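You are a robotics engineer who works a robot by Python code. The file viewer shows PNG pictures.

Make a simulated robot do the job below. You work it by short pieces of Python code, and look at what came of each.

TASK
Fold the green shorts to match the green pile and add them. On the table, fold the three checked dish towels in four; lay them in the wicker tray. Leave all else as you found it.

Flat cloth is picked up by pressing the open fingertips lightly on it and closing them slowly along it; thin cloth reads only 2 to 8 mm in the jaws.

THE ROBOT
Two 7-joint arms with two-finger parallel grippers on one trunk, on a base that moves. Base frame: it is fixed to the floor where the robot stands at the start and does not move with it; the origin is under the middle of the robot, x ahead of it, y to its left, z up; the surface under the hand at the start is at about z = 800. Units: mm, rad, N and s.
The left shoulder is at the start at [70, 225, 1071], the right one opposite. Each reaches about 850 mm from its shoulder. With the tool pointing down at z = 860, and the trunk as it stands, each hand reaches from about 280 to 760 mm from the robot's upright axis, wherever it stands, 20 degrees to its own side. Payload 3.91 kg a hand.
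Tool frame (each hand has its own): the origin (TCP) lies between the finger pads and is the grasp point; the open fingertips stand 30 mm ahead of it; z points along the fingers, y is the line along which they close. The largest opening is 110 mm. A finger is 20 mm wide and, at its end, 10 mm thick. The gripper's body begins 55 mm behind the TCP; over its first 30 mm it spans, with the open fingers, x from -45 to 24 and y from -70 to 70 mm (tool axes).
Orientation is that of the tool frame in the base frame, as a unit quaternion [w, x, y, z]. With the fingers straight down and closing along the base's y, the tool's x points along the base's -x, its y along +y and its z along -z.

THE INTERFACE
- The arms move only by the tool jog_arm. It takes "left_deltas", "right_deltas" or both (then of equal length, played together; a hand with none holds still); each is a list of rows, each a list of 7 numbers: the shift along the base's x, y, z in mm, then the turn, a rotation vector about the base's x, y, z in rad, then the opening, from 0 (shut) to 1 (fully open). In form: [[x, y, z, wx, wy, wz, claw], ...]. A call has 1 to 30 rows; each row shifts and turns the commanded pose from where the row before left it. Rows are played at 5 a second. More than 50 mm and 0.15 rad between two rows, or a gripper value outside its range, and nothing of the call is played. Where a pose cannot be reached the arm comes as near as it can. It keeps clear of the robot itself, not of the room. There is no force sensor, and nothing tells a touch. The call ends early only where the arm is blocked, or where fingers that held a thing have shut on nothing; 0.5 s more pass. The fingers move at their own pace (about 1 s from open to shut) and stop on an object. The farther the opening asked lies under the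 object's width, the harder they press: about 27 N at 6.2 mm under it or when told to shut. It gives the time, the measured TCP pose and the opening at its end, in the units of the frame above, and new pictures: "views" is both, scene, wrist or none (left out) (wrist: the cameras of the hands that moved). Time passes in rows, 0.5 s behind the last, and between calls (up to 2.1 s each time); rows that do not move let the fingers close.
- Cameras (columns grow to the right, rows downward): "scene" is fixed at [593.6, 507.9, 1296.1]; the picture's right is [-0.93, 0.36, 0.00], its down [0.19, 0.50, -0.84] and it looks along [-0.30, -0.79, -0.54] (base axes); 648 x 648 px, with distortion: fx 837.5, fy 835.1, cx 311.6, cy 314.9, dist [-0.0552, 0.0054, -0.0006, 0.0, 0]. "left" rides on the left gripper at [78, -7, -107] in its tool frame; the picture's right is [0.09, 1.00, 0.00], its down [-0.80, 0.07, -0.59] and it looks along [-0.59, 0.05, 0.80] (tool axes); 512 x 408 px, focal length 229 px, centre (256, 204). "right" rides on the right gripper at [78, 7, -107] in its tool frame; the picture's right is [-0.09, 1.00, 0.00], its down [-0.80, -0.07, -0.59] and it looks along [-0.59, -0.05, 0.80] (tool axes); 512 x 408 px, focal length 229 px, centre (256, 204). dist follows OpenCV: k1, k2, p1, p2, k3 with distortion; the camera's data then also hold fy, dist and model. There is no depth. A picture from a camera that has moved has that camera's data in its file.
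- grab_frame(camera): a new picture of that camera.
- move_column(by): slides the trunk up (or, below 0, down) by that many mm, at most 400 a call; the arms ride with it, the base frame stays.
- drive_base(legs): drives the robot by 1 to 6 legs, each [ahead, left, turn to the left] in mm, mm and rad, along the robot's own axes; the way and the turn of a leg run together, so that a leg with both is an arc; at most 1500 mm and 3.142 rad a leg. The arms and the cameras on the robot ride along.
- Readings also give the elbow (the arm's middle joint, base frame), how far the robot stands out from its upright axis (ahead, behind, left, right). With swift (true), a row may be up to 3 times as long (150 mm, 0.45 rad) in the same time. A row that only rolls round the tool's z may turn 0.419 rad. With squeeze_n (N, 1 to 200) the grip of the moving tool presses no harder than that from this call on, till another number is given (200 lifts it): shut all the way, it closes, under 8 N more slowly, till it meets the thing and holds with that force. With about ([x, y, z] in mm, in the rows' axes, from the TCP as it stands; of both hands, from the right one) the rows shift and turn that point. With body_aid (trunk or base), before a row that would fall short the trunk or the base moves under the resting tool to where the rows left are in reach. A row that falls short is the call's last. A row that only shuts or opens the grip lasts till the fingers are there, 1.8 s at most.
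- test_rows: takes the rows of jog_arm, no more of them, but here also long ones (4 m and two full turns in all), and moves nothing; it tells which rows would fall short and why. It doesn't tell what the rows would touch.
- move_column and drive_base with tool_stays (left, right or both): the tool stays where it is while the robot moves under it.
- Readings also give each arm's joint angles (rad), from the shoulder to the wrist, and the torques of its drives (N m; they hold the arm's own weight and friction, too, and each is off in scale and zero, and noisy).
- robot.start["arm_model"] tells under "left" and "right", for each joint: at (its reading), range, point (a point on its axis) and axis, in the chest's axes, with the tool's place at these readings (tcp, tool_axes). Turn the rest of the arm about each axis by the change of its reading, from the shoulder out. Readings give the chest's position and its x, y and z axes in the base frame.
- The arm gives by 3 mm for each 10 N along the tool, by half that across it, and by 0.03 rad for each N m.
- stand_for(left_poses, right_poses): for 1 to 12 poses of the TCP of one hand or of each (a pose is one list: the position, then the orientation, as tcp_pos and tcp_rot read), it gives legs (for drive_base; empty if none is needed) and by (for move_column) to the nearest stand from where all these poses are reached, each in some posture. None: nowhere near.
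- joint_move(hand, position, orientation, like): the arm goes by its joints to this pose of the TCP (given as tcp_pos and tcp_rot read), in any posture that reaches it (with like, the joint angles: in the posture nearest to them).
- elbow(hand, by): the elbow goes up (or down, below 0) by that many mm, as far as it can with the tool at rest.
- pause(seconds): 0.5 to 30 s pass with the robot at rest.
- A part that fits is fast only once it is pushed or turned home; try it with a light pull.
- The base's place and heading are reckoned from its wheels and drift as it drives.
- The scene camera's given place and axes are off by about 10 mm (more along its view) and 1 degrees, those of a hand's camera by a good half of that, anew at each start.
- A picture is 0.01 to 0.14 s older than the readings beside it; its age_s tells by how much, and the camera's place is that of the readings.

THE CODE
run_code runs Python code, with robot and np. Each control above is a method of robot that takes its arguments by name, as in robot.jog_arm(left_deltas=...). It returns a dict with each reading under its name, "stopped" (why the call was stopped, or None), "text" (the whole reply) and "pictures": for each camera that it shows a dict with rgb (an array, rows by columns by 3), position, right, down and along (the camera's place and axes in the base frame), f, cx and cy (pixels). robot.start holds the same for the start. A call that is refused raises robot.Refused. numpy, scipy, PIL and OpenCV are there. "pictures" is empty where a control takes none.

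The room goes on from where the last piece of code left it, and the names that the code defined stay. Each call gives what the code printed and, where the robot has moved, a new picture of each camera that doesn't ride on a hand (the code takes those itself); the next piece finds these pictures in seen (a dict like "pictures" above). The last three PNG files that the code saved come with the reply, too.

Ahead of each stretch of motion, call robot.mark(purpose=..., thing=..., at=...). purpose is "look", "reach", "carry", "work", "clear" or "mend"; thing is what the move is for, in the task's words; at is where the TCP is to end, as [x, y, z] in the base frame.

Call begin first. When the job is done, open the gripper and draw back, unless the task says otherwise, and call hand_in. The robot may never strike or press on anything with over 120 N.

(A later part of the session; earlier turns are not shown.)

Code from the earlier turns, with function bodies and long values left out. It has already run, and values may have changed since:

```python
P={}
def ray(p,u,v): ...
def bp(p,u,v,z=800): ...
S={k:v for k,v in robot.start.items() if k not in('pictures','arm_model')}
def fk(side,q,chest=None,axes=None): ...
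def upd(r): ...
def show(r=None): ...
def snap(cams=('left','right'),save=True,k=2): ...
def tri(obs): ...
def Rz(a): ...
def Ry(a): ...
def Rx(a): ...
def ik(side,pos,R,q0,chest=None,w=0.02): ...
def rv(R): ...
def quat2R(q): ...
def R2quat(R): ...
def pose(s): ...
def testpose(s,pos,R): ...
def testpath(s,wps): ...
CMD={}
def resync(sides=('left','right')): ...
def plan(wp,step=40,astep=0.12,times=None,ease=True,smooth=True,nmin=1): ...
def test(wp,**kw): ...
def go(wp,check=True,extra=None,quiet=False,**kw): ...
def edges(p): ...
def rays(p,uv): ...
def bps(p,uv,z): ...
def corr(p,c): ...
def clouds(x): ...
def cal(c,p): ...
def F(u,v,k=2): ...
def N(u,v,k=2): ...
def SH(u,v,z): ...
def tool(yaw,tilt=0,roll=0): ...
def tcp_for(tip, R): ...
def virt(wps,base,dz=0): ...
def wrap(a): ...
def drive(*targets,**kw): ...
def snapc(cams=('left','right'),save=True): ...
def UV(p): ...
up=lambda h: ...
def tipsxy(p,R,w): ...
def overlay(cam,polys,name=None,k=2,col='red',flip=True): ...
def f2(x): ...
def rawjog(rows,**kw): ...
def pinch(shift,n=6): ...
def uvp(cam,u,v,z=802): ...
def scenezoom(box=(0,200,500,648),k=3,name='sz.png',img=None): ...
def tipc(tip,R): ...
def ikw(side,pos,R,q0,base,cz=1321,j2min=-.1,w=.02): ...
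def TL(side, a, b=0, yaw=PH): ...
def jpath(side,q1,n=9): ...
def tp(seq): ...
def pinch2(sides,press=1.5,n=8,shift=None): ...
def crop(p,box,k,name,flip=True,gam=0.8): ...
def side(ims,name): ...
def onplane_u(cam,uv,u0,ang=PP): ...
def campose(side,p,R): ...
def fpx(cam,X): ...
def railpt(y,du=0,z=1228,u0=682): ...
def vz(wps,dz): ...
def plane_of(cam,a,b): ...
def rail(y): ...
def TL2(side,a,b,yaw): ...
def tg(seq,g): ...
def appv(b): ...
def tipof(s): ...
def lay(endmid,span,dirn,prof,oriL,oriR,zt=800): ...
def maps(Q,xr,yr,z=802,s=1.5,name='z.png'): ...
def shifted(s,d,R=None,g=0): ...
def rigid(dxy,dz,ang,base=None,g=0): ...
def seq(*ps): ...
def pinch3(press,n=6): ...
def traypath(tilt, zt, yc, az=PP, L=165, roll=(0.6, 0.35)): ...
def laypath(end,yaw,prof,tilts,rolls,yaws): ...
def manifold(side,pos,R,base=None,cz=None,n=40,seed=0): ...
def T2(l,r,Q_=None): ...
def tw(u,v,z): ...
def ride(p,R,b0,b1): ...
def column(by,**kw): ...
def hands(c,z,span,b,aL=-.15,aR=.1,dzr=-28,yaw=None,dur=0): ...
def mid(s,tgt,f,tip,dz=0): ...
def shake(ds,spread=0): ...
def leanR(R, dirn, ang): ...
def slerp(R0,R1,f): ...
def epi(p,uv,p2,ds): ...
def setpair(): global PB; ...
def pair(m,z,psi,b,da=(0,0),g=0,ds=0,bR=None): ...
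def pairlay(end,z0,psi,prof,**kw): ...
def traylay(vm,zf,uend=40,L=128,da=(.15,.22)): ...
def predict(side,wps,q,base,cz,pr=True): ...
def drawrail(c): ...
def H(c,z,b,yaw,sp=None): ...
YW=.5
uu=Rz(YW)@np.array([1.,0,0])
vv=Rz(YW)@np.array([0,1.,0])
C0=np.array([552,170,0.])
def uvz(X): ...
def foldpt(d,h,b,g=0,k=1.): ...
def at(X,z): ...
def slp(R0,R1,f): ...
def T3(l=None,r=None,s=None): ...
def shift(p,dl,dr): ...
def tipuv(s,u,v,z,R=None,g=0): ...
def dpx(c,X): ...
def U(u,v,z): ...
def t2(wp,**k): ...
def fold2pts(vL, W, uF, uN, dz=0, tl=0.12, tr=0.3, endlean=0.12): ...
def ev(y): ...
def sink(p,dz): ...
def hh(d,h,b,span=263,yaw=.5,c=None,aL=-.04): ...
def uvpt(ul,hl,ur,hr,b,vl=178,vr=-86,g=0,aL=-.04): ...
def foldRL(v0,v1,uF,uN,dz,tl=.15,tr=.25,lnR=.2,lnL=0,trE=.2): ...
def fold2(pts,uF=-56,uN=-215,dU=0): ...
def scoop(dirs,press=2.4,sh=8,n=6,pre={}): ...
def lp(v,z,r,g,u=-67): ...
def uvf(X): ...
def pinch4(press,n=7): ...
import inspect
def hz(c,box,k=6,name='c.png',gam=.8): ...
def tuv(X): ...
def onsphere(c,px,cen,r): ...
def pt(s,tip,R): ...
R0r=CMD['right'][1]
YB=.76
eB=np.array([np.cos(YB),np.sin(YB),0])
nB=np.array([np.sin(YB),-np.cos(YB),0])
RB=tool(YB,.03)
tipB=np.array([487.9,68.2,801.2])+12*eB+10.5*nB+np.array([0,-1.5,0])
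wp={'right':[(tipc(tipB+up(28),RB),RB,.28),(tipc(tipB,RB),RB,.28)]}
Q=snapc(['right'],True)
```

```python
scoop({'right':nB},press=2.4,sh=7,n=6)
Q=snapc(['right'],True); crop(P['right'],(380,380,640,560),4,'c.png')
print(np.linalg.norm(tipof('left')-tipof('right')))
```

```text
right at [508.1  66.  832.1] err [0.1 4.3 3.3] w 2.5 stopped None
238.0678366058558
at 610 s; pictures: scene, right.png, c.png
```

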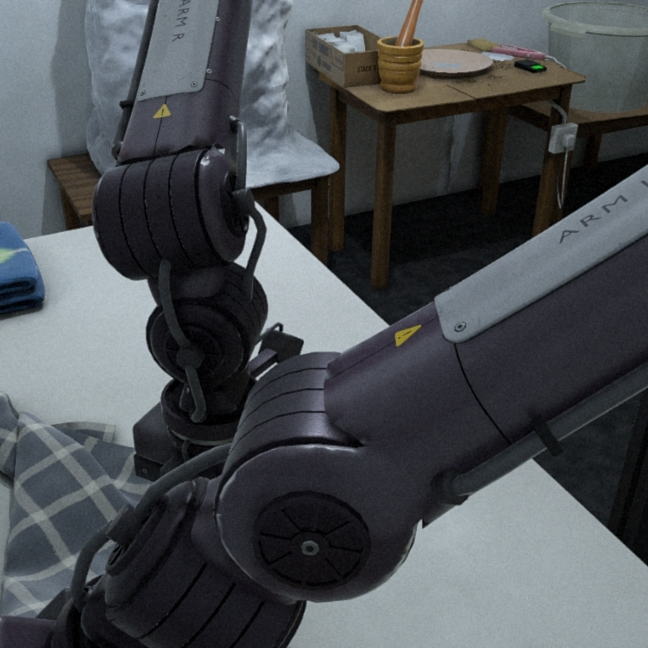

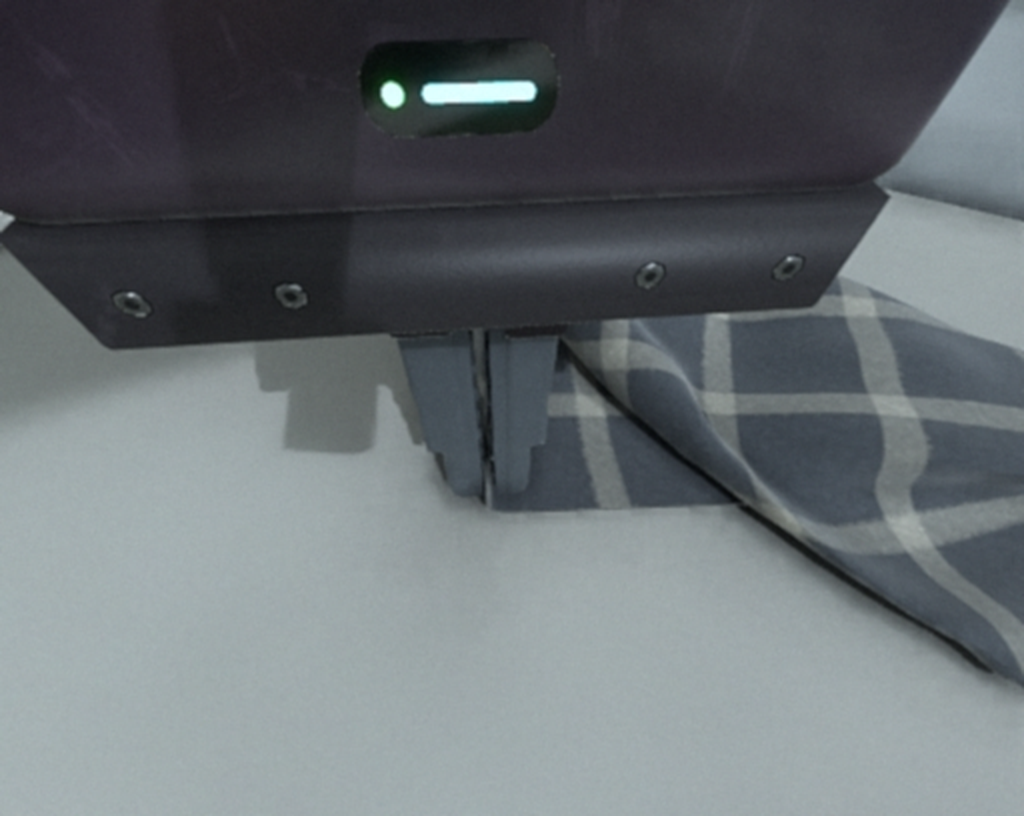

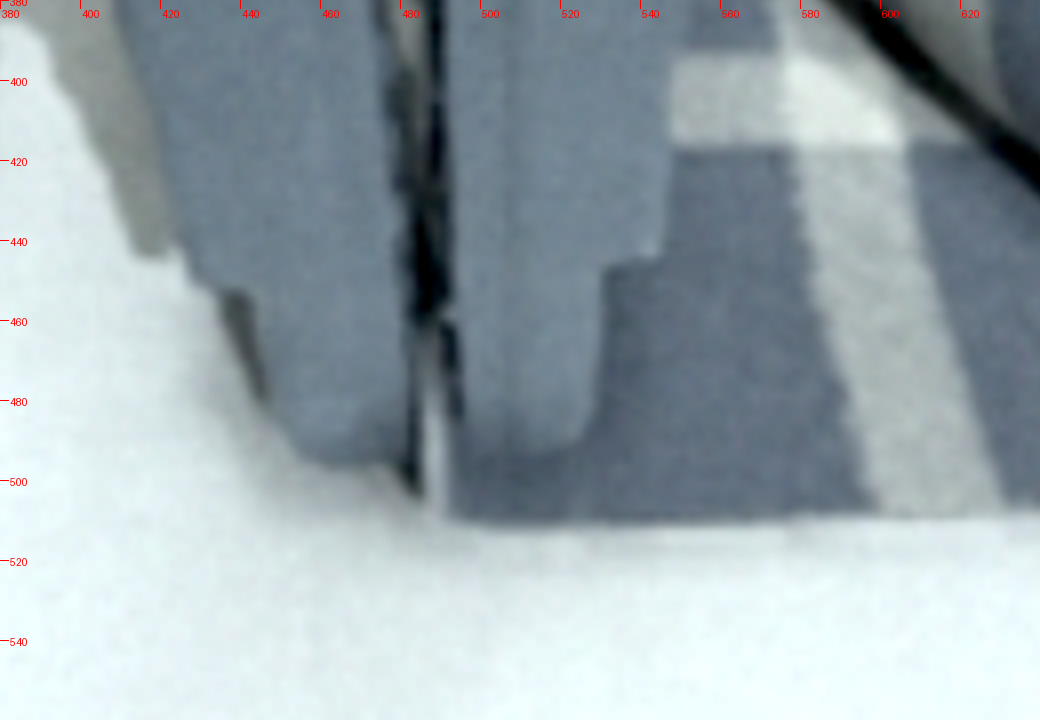

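```python
CG=C0+25*vv
SPG=236
H1=hands(CG,1205,SPG,.75,aL=-.1,aR=.15,dzr=0)
tl,tr=tipof('left'),tipof('right'); m_=(tl+tr)/2; p0=np.arctan2(*(tl-tr)[1::-1]); p1=YW+np.pi/2
R0l,R0r=CMD['left'][1],CMD['right'][1]
wp={'left':[],'right':[]}
for f,z,dz,sp in [(.08,875,35,231),(.35,985,10,233),(.7,1105,0,234),(1,1205,0,SPG)]:
    ps=p0+(p1-p0)*f; e=np.array([np.cos(ps),np.sin(ps),0]); c=m_+(CG-m_)*f; c[2]=z
    wp['left'].append(pt('left',c+e*sp/2+up(dz/2),slp(R0l,H1['left'][1],f)))
    wp['right'].append(pt('right',c-e*sp/2-up(dz/2),slp(R0r,H1['right'][1],f)))
print(t2(wp)); print([w[0].round() for w in wp['right']],[w[0].round() for w in wp['left']])
el=predict('left',wp['left'],S['left_joint angles'],S['robot x, y, heading'],S['chest position'][2])
```

```text
ok
[array([510.,  56., 887.]), array([ 524.,   46., 1009.]), array([ 554.,   52., 1130.]), array([ 581.,   75., 1227.])] [array([650., 235., 916.]), array([ 599.,  269., 1013.]), array([ 526.,  290., 1128.]), array([ 464.,  288., 1227.])]
left [650. 235. 916.] [ 1.25  0.25 -2.06  0.95 -0.28 -0.04  0.53] 0.0 [ 287.  389. 1292.]
left [ 599.  269. 1013.] [ 1.47  0.55 -2.01  1.51 -0.46 -0.37  0.69] 0.0 [ 250.  468. 1359.]
left [ 526.  290. 1128.] [ 1.71  0.75 -1.92  1.97 -0.9  -0.61  1.11] 0.0 [ 206.  507. 1418.]
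left [ 464.  288. 1227.] [ 1.99  0.69 -1.84  2.22 -1.4  -0.5   1.71] 0.0 [ 205.  490. 1486.]
at 610 s; pictures: scene
```

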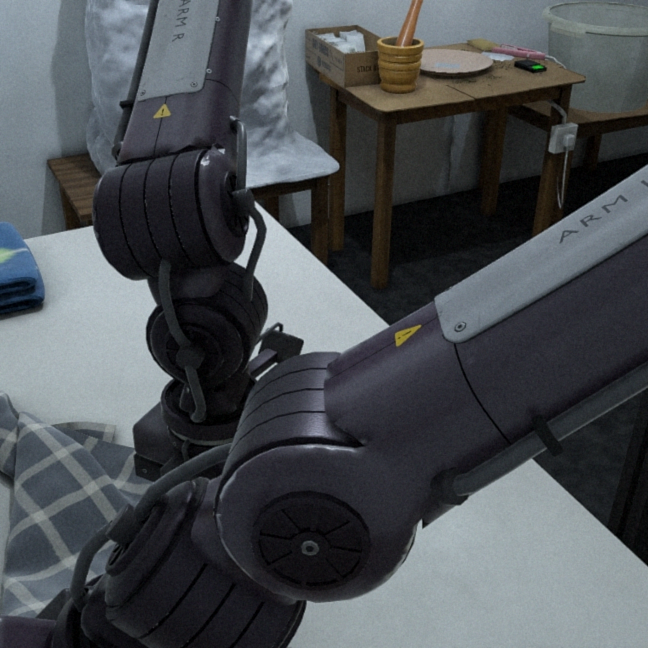

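```python
robot.mark(purpose='work',thing='grey checked dish towel',at=H1['right'][0].tolist())
go(wp,step=30,astep=.1)
upd(robot.pause(seconds=1))
Q=snapc(['scene','left','right'],True); print(S['left_elbow'])
```

```text
left 17 rows; at [ 464.1  290.5 1226.5] err [-0.1  2.1 -0.3] rot [-0.001  0.002 -0.   ] w 2.0 q [2.061, 0.672, -1.908, 2.234, -1.356, -0.471, 1.728]
right 17 rows; at [ 582.    78.1 1227.4] err [1.  3.3 0.7] rot [ 0.005 -0.002  0.001] w 2.5 q [1.787, 0.885, -1.696, 2.051, -0.948, -0.354, 0.799]
[196.0, 487.0, 1501.0]
at 618 s; pictures: scene, scene.png, left.png, right.png
```

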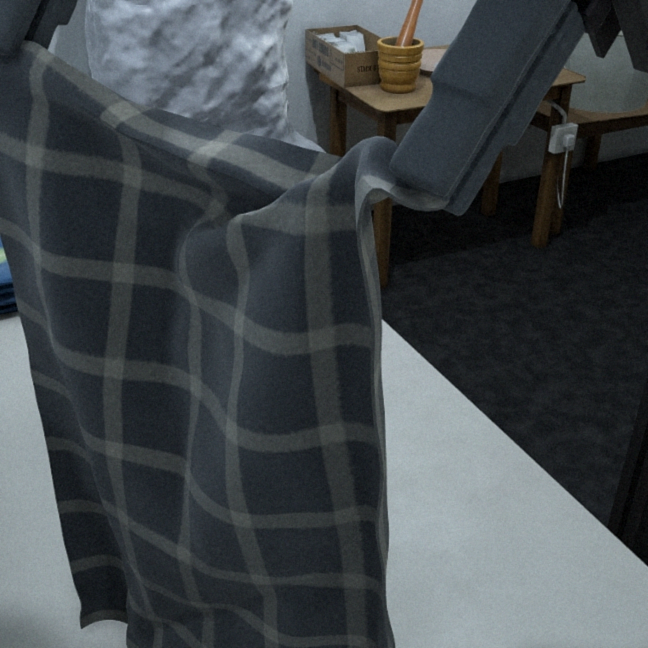

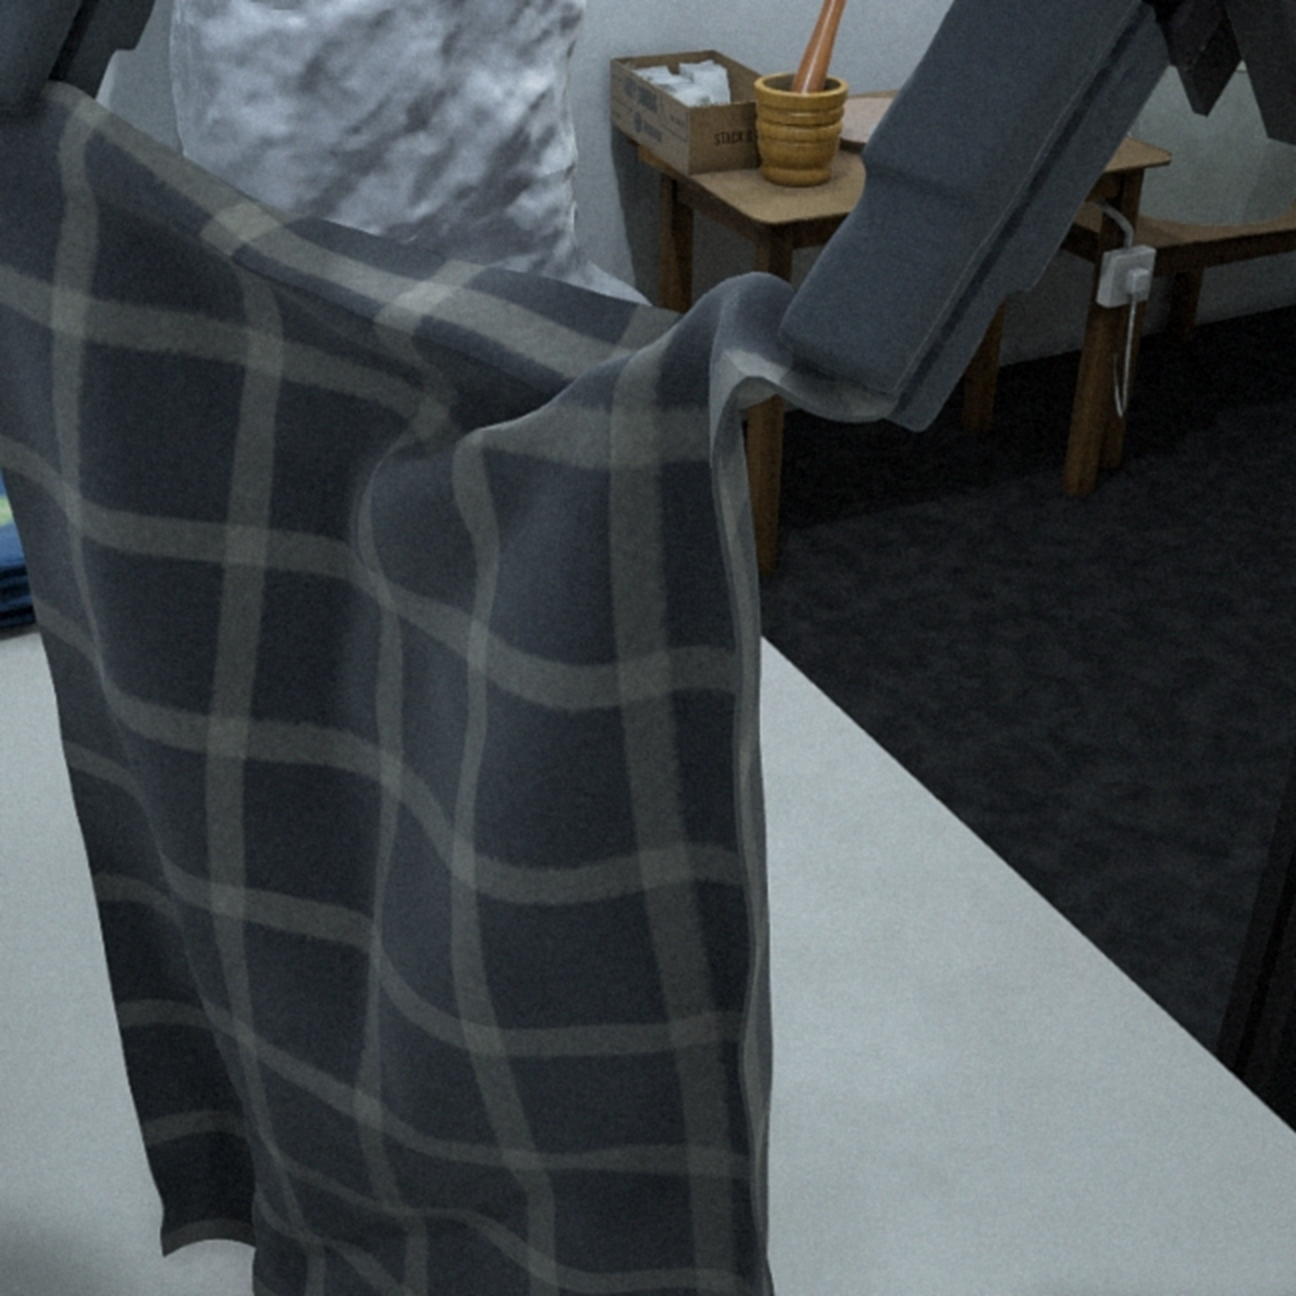

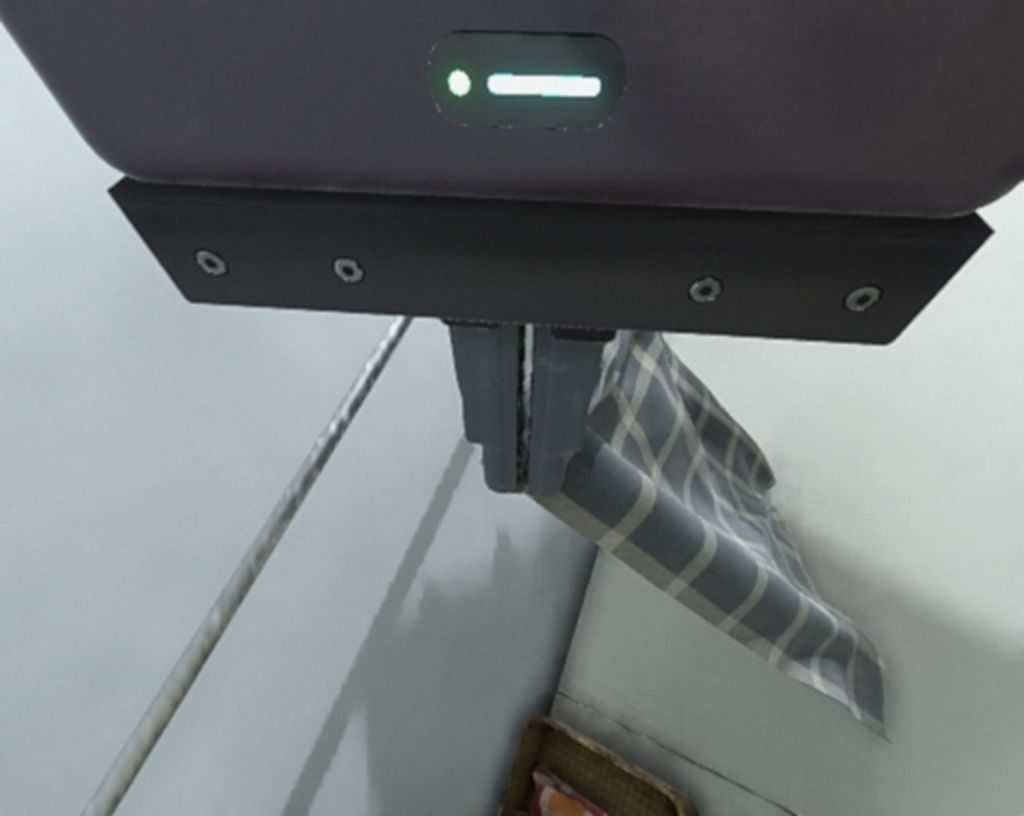

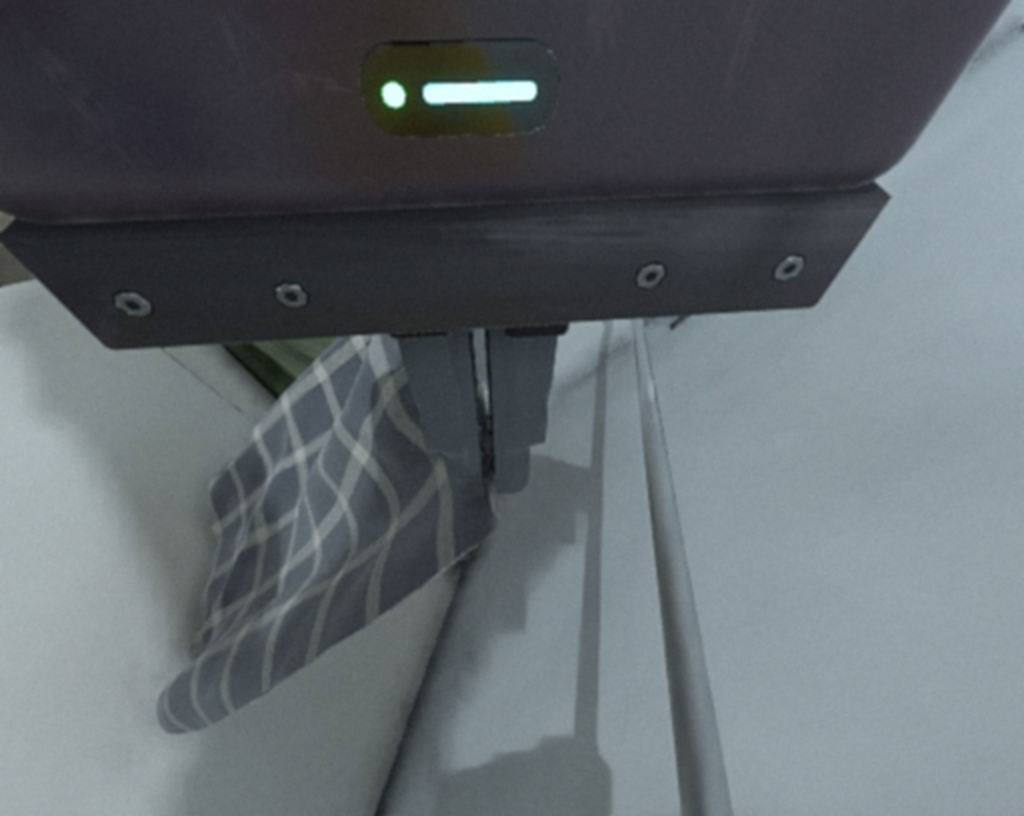

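```python
print('C',T3(r=(180,732),s=(163,1254)),T3(l=(775,485),s=(163,1254)))
print('D',T3(l=(890,741),r=(213,528)))
# stripe crossings in the scene picture, on the plane through the hands
def onplane(c,px,p0,n):
    p=Q[c]; a=bp(p,*px,z=900); o=np.array(p['position']); d=a-o; return o+d*((p0-o)@n)/(d@n)
for px in [(68,315),(260,350),(245,545),(228,745),(228,900),(392,780),(462,865),(660,868),(640,680),(680,1033),(85,115),(235,228),(415,300),(640,345)]:
    print(px,uvz(onplane('scene',(px[0]/2,px[1]/2),tipof('left')+5*uu,uu)))
print(uvz(tipof('left')),uvz(tipof('right')))
```

```text
C (array([617.3, 104. , 825.3]), 1.8) (array([610.4,  97.2, 796.6]), 16.3)
D (array([492.3, 302.5, 698. ]), 0.6)
(68, 315) [   5.  -77. 1161.]
(260, 350) [   5.   -3. 1171.]
(245, 545) [   5.  -17. 1120.]
(228, 745) [   5.  -36. 1054.]
(228, 900) [  5. -48. 995.]
(392, 780) [   5.   28. 1074.]
(462, 865) [   5.   50. 1061.]
(660, 868) [   5.  108. 1092.]
(640, 680) [   5.  102. 1134.]
(680, 1033) [   5.  114. 1051.]
(85, 115) [   5.  -56. 1212.]
(235, 228) [   5.   -7. 1197.]
(415, 300) [   5.   47. 1195.]
(640, 345) [   5.  101. 1200.]
[   0.  143. 1205.] [  -0.  -93. 1205.]
at 618 s; pictures: none, as the robot has not moved
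```

```python
SPG=256
D0=hh(-4,400,.73,span=SPG,c=CG,aL=-.08)
DR=[D0]+[hh(d,h,b,span=SPG,c=CG) for d,h,b in [(28,374,.7),(95,350,.52),(150,306,.36),(194,251,.24),(236,194,.13)]]
wp={s:[a[s] for a in DR] for s in CMD}
print(t2(wp))
el=predict('left',wp['left'],S['left_joint angles'],S['robot x, y, heading'],S['chest position'][2])
go({s:[D0[s]] for s in CMD},step=10)
Q=snapc(['scene','left','right'],True)
```

```text
ok
left [ 464.  299. 1222.] [ 2.05  0.69 -1.92  2.22 -1.35 -0.46  1.7 ] 0.0 [ 198.  490. 1497.]
left [ 437.  283. 1197.] [ 2.02  0.6  -1.94  2.27 -1.42 -0.46  1.88] 0.0 [ 220.  472. 1497.]
left [ 382.  253. 1176.] [ 2.    0.58 -1.89  2.37 -1.44 -0.29  2.  ] 0.0 [ 226.  468. 1495.]
left [ 337.  228. 1134.] [ 1.91  0.55 -1.91  2.42 -1.39 -0.26  2.07] 0.0 [ 241.  463. 1473.]
left [ 302.  209. 1080.] [ 1.77  0.5  -1.99  2.4  -1.31 -0.34  2.09] 0.0 [ 259.  456. 1437.]
left [ 268.  190. 1024.] [ 1.61  0.46 -2.08  2.34 -1.21 -0.43  2.05] 0.0 [ 270.  448. 1393.]
left 2 rows; at [ 463.1  301.1 1221.9] err [-0.4  2.4 -0.4] rot [-0.005  0.     0.003] w 2.0 q [2.11, 0.679, -1.977, 2.227, -1.309, -0.442, 1.714]
right 2 rows; at [ 588.7   72.  1222.4] err [-0.5  3.1  0.2] rot [ 0.001 -0.002  0.002] w 2.5 q [1.789, 0.873, -1.705, 2.025, -0.974, -0.354, 0.801]
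at 620 s; pictures: scene, scene.png, left.png, right.png
```

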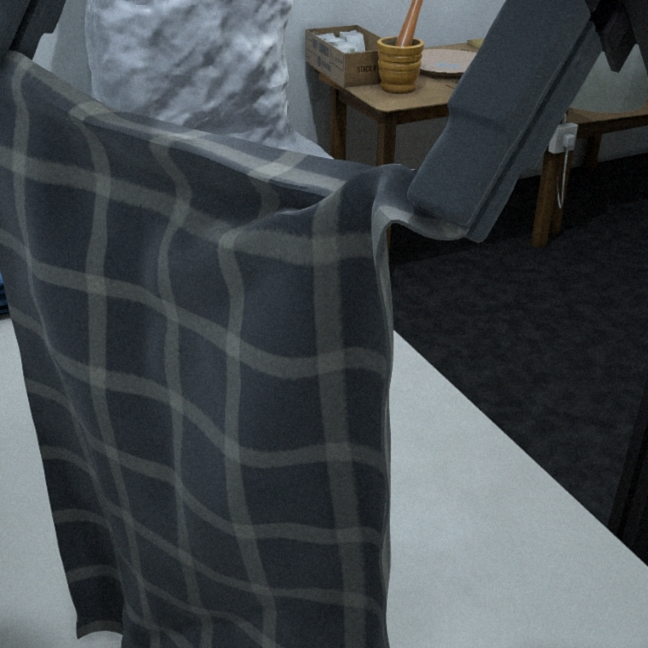

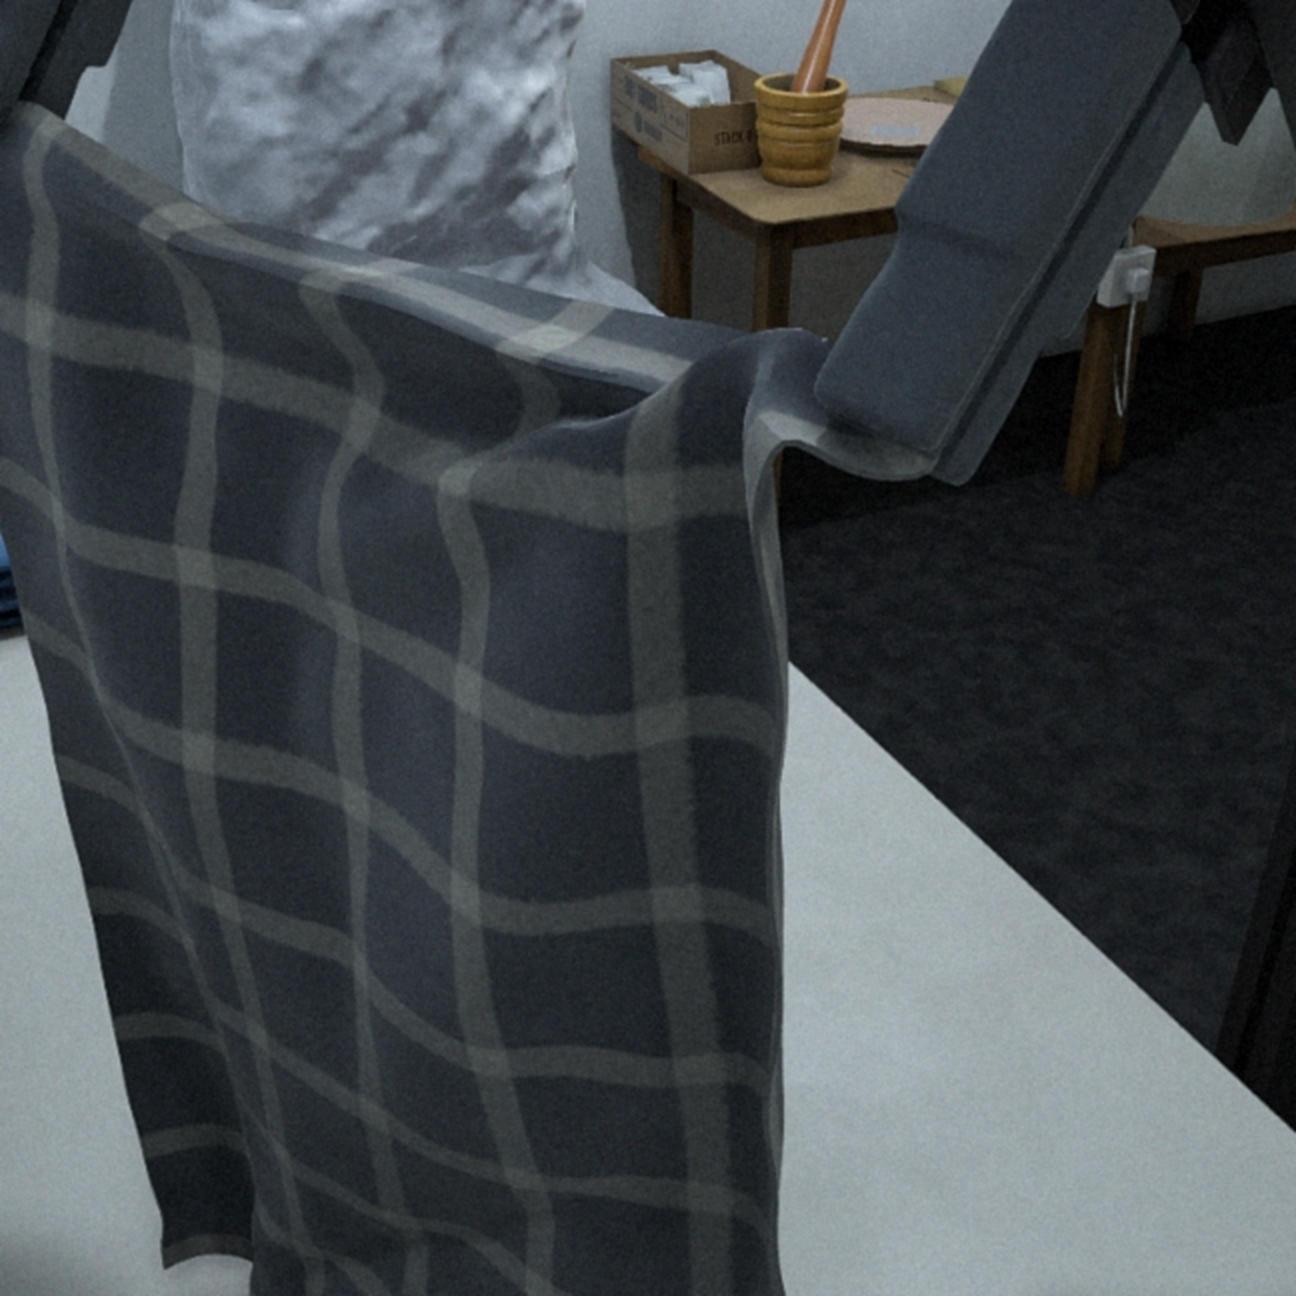

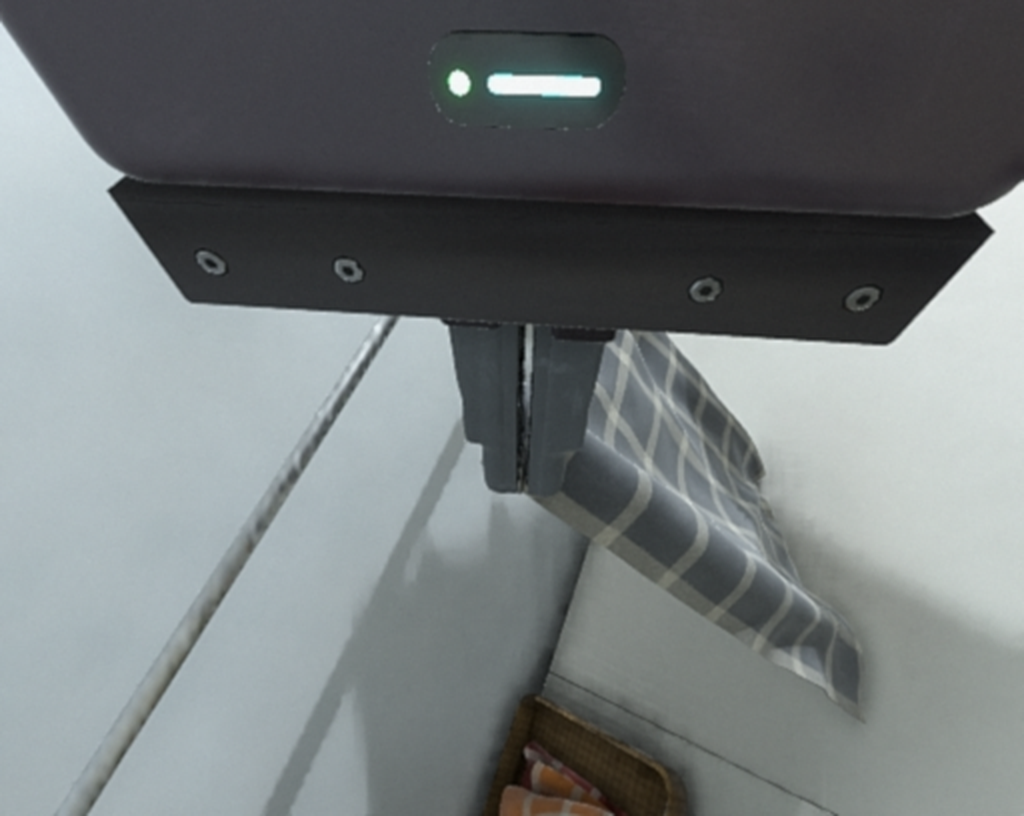

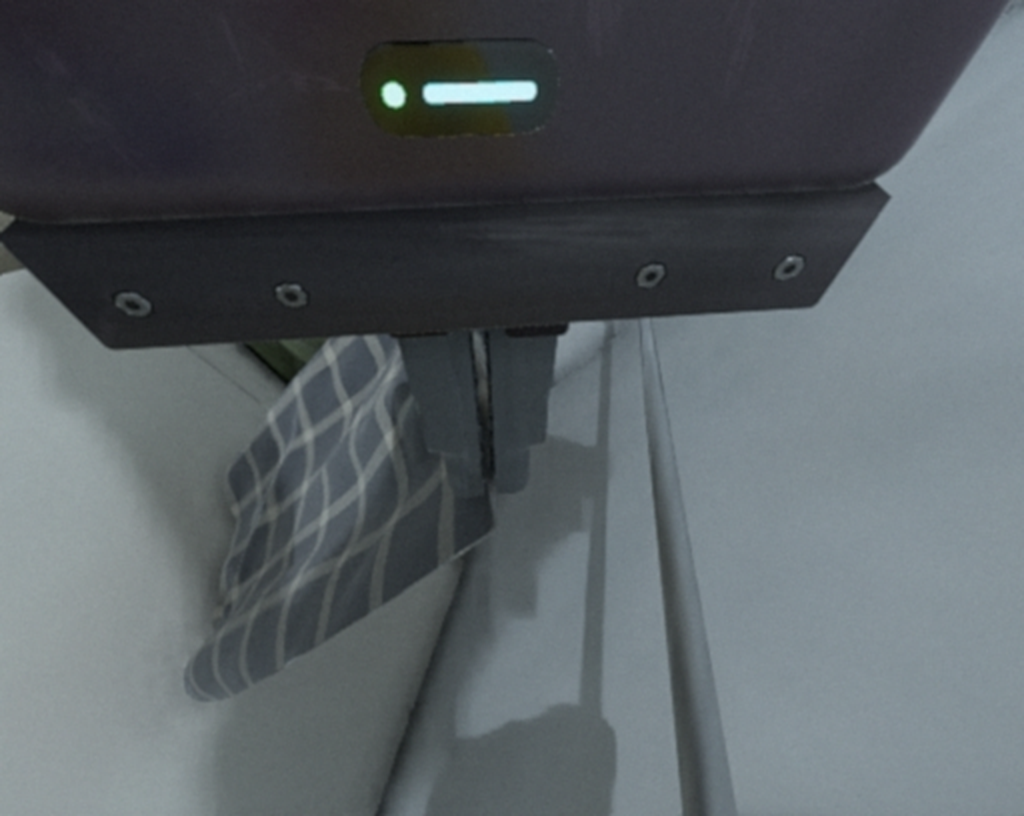

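```python
robot.mark(purpose='work',thing='grey checked dish towel',at=DR[-1]['right'][0].tolist())
go({s:[a[s] for a in DR[1:]] for s in CMD},step=24,astep=.09)
Q=snapc(['scene','left','right'],True); print(S['left_elbow'])
```

```text
left 14 rows; at [ 267.1  193.3 1022.8] err [-0.5  3.  -0.9] rot [ 0.001 -0.003  0.003] w 2.0 q [1.709, 0.403, -2.175, 2.346, -1.103, -0.414, 2.073]
right 14 rows; at [ 392.7  -35.6 1024.3] err [0.1 2.9 0.8] rot [ 0.005 -0.006 -0.   ] w 2.5 q [1.497, 0.99, -1.936, 2.264, -1.07, -0.347, 0.934]
[273.0, 436.0, 1420.0]
at 624 s; pictures: scene, scene.png, left.png, right.png
```

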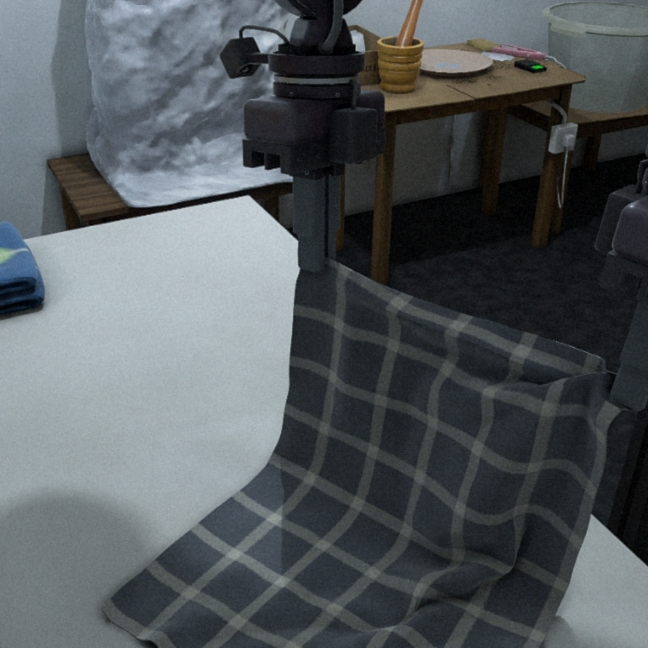

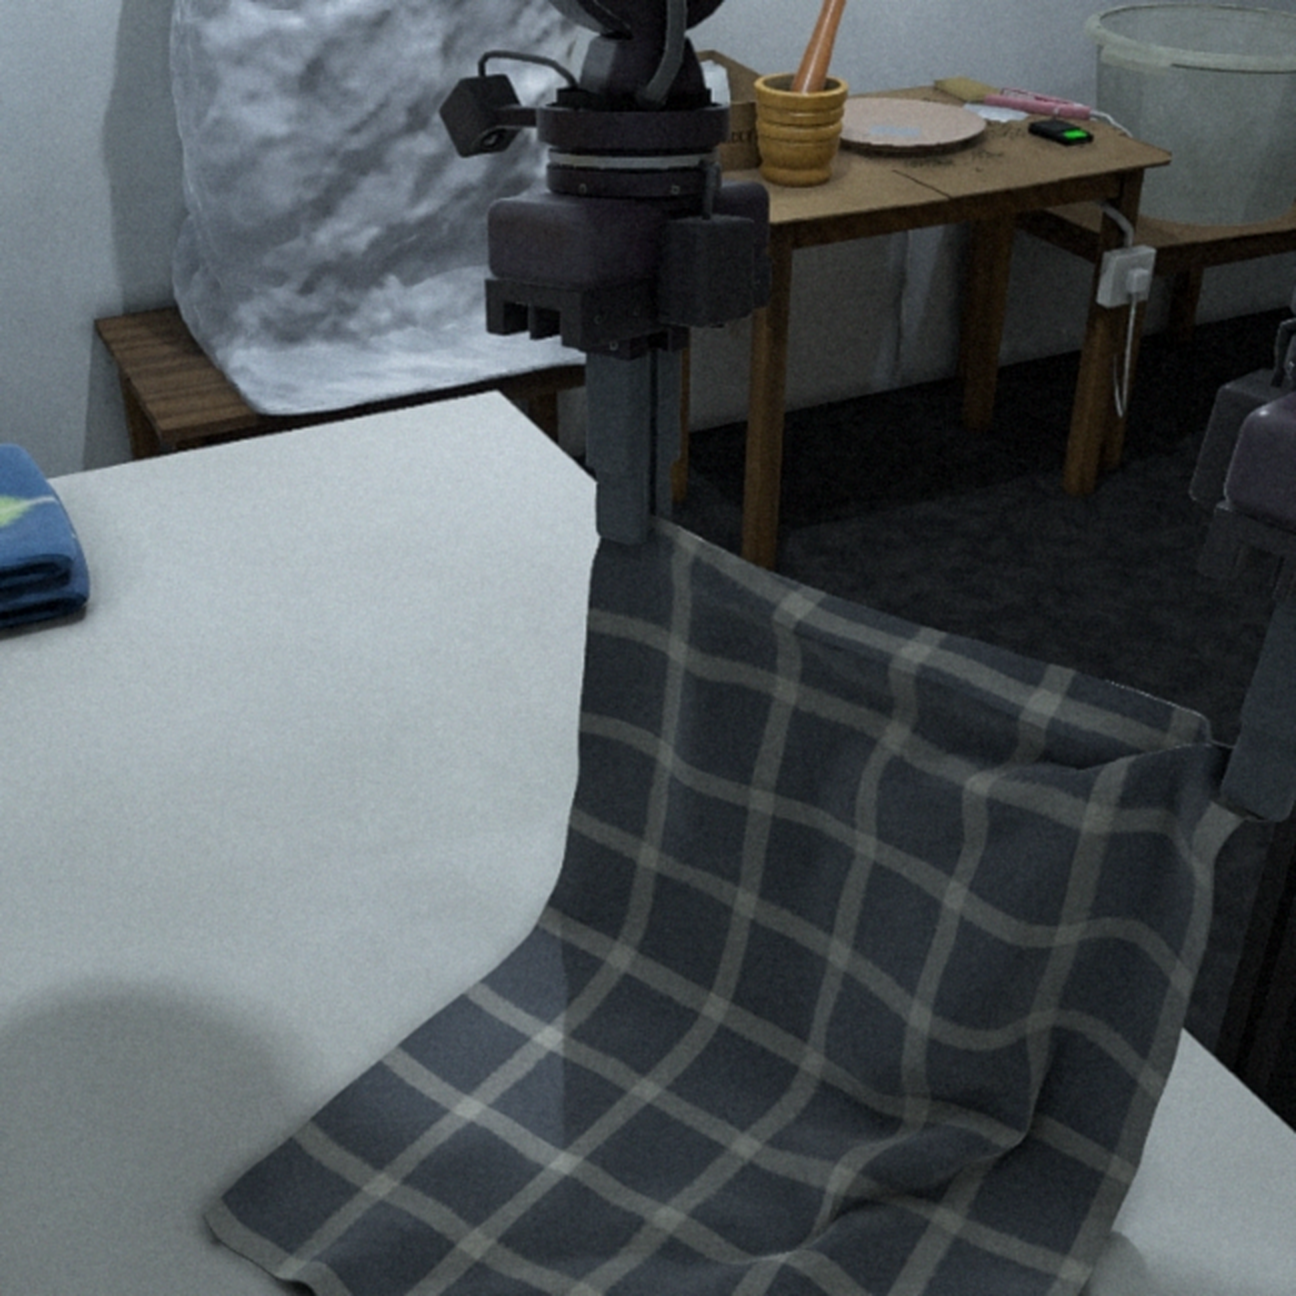

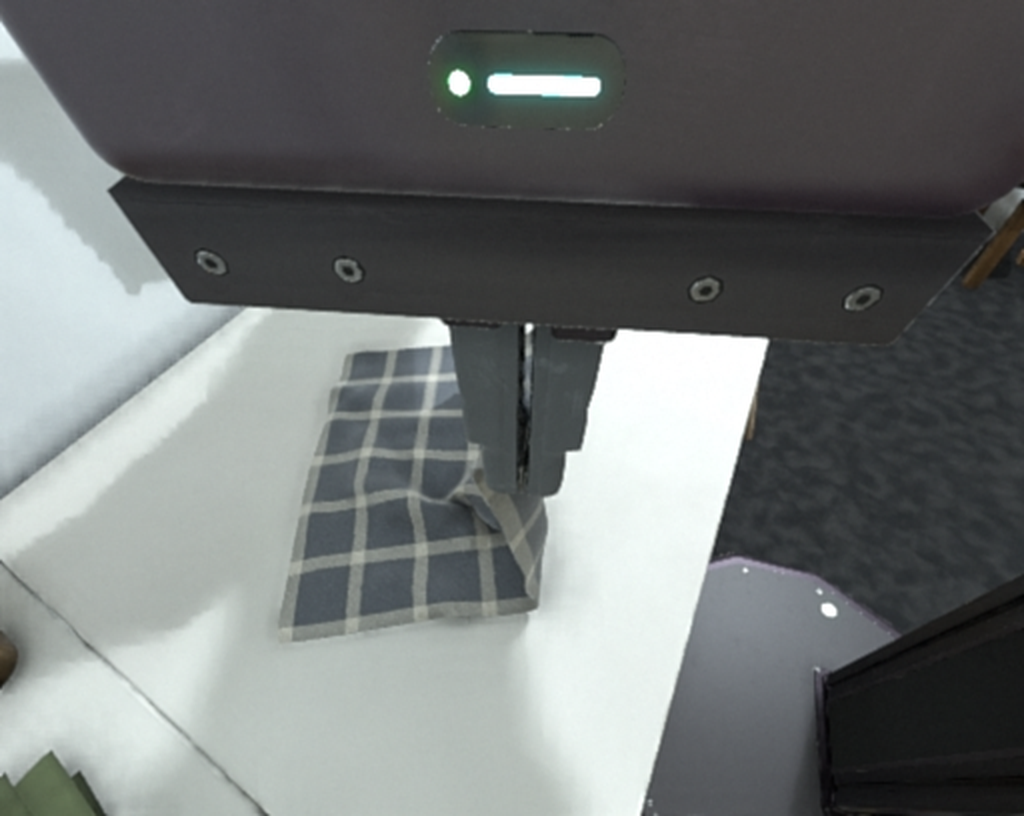

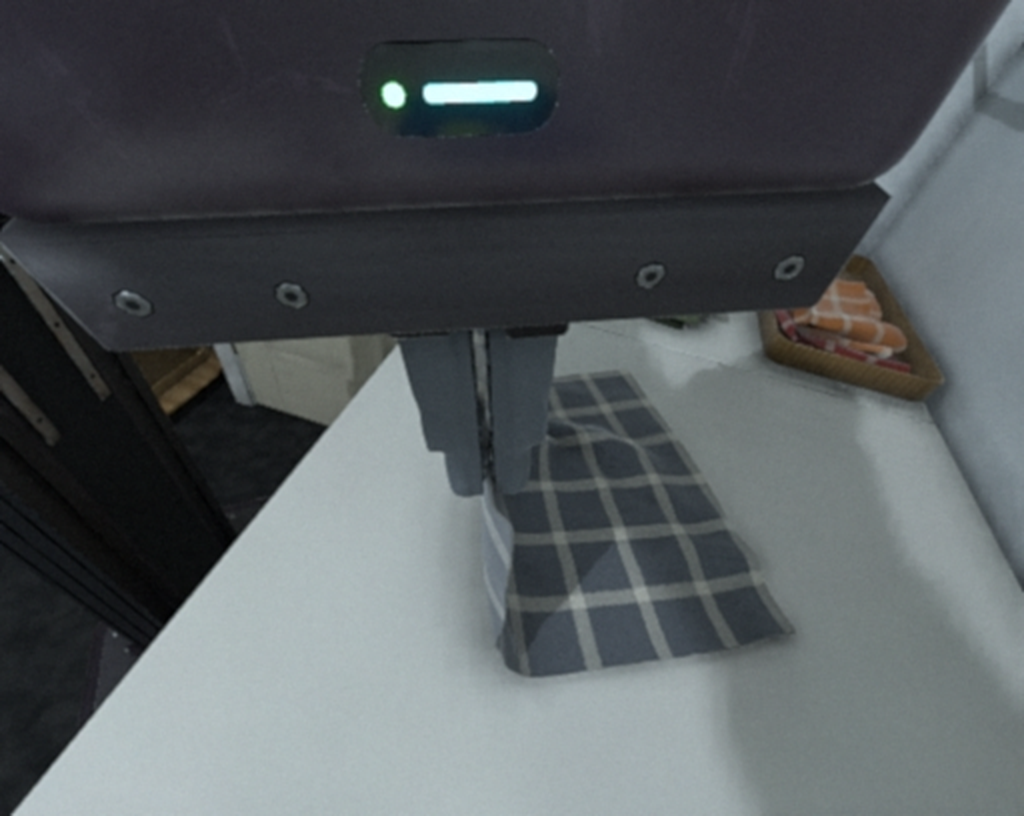

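```python
def uvp(c,px,z=801): return uvz(bp(Q[c],*F(*px),z=z))[:2]
print('L',[(px,uvp('left',px)) for px in [(279,641),(352,626),(420,614),(489,607),(290,570),(299,507),(312,460),(322,420),(347,354)]])
print('R',[(px,uvp('right',px)) for px in [(795,632),(733,645),(665,657),(595,667),(527,674),(765,575),(728,523),(703,478),(672,435),(627,372)]])
print('S',[(px,uvz(bp(Q['scene'],px[0]/2,px[1]/2,z=801))[:2]) for px in [(205,1220),(295,1132),(385,1053),(466,988),(378,1185),(470,1108),(547,1037),(474,1247),(563,1163),(648,1090)]])
print(uvz(tipof('left')),uvz(tipof('right')))
```

```text
L [((279, 641), array([-44., 180.])), ((352, 626), array([-94., 167.])), ((420, 614), array([-140.,  156.])), ((489, 607), array([-188.,  149.])), ((290, 570), array([-30., 132.])), ((299, 507), array([-15.,  79.])), ((312, 460), array([-8., 32.])), ((322, 420), array([  1., -14.])), ((347, 354), array([   7., -106.]))]
R [((795, 632), array([   7., -103.])), ((733, 645), array([ -45., -109.])), ((665, 657), array([ -96., -113.])), ((595, 667), array([-146., -116.])), ((527, 674), array([-191., -117.])), ((765, 575), array([  5., -61.])), ((728, 523), array([ -5., -15.])), ((703, 478), array([-9., 31.])), ((672, 435), array([-21.,  82.])), ((627, 372), array([-42., 174.]))]
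S [((205, 1220), array([  -2., -109.])), ((295, 1132), array([ -51., -117.])), ((385, 1053), array([-102., -121.])), ((466, 988), array([-151., -123.])), ((378, 1185), array([-55., -73.])), ((470, 1108), array([-104.,  -74.])), ((547, 1037), array([-152.,  -78.])), ((474, 1247), array([-59., -27.])), ((563, 1163), array([-108.,  -28.])), ((648, 1090), array([-157.,  -28.]))]
[-236.  153.  994.] [-236. -103.  994.]
at 624 s; pictures: none, as the robot has not moved
```

```python
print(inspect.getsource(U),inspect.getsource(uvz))
C0_old,YW_old=C0.copy(),YW
O=U(-19,35,0); C0=np.array([O[0],O[1],0.]); YW=YF=.668
uu=np.array([np.cos(YW),np.sin(YW),0]); vv=np.array([-np.sin(YW),np.cos(YW),0])
print(uvz(tipof('left')),uvz(tipof('right')))
VL,VR=133,-123
FO=[uvpt(-232,156,-240,164,.08,vl=VL+4,vr=VR+4),uvpt(-200,138,-202,143,.08,vl=VL,vr=VR),uvpt(-138,100,-136,103,.12,vl=VL,vr=VR),uvpt(-78,48,-72,50,.15,vl=VL,vr=VR),uvpt(-52,26,-46,26,.15,vl=VL,vr=VR)]
wp={s:[a[s] for a in FO] for s in CMD}
print(t2(wp))
el=predict('left',wp['left'],S['left_joint angles'],S['robot x, y, heading'],S['chest position'][2])
```

```text
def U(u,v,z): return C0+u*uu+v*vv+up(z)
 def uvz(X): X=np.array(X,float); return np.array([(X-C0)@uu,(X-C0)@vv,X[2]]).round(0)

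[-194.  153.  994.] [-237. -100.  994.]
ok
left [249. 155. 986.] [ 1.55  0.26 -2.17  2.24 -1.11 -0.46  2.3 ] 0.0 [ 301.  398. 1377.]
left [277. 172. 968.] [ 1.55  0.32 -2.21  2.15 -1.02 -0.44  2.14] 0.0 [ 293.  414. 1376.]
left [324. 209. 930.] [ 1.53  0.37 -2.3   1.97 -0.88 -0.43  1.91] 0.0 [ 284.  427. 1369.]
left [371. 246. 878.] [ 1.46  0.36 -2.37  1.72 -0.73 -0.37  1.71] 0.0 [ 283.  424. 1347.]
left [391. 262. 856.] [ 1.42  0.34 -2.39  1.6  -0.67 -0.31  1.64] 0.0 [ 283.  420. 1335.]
at 624 s; pictures: scene
```

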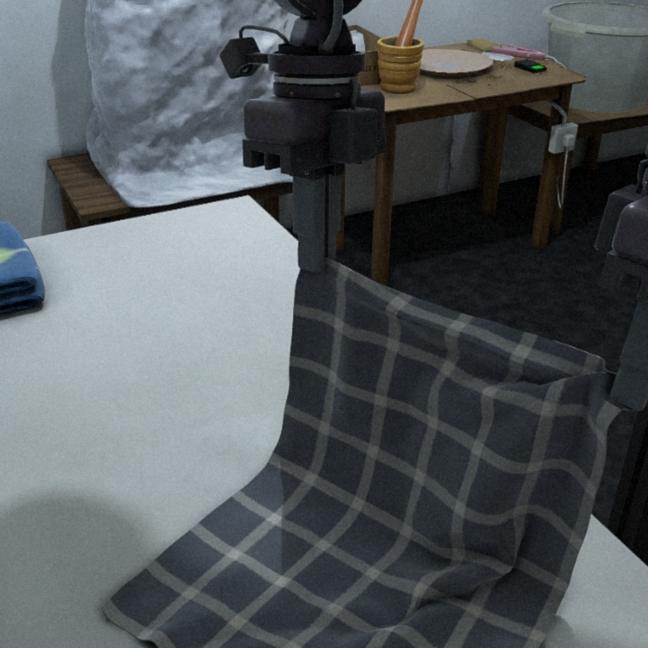

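```python
robot.mark(purpose='work',thing='grey checked dish towel',at=FO[-1]['right'][0].tolist())
go(wp,step=22,astep=.08)
Q=snapc(['scene','left','right'],True)
```

```text
left 15 rows; at [390.6 264.5 855.2] err [-0.5  2.5 -0.4] rot [-0.003  0.001 -0.   ] w 2.0 q [1.311, 0.454, -2.196, 1.599, -0.778, -0.401, 1.503]
right 15 rows; at [557.6  66.  855.7] err [0.2 5.  0.3] rot [-0.002  0.003 -0.005] w 2.5 q [1.218, 0.368, -1.977, 1.138, -0.77, -0.04, 0.394]
at 629 s; pictures: scene, scene.png, left.png, right.png
```

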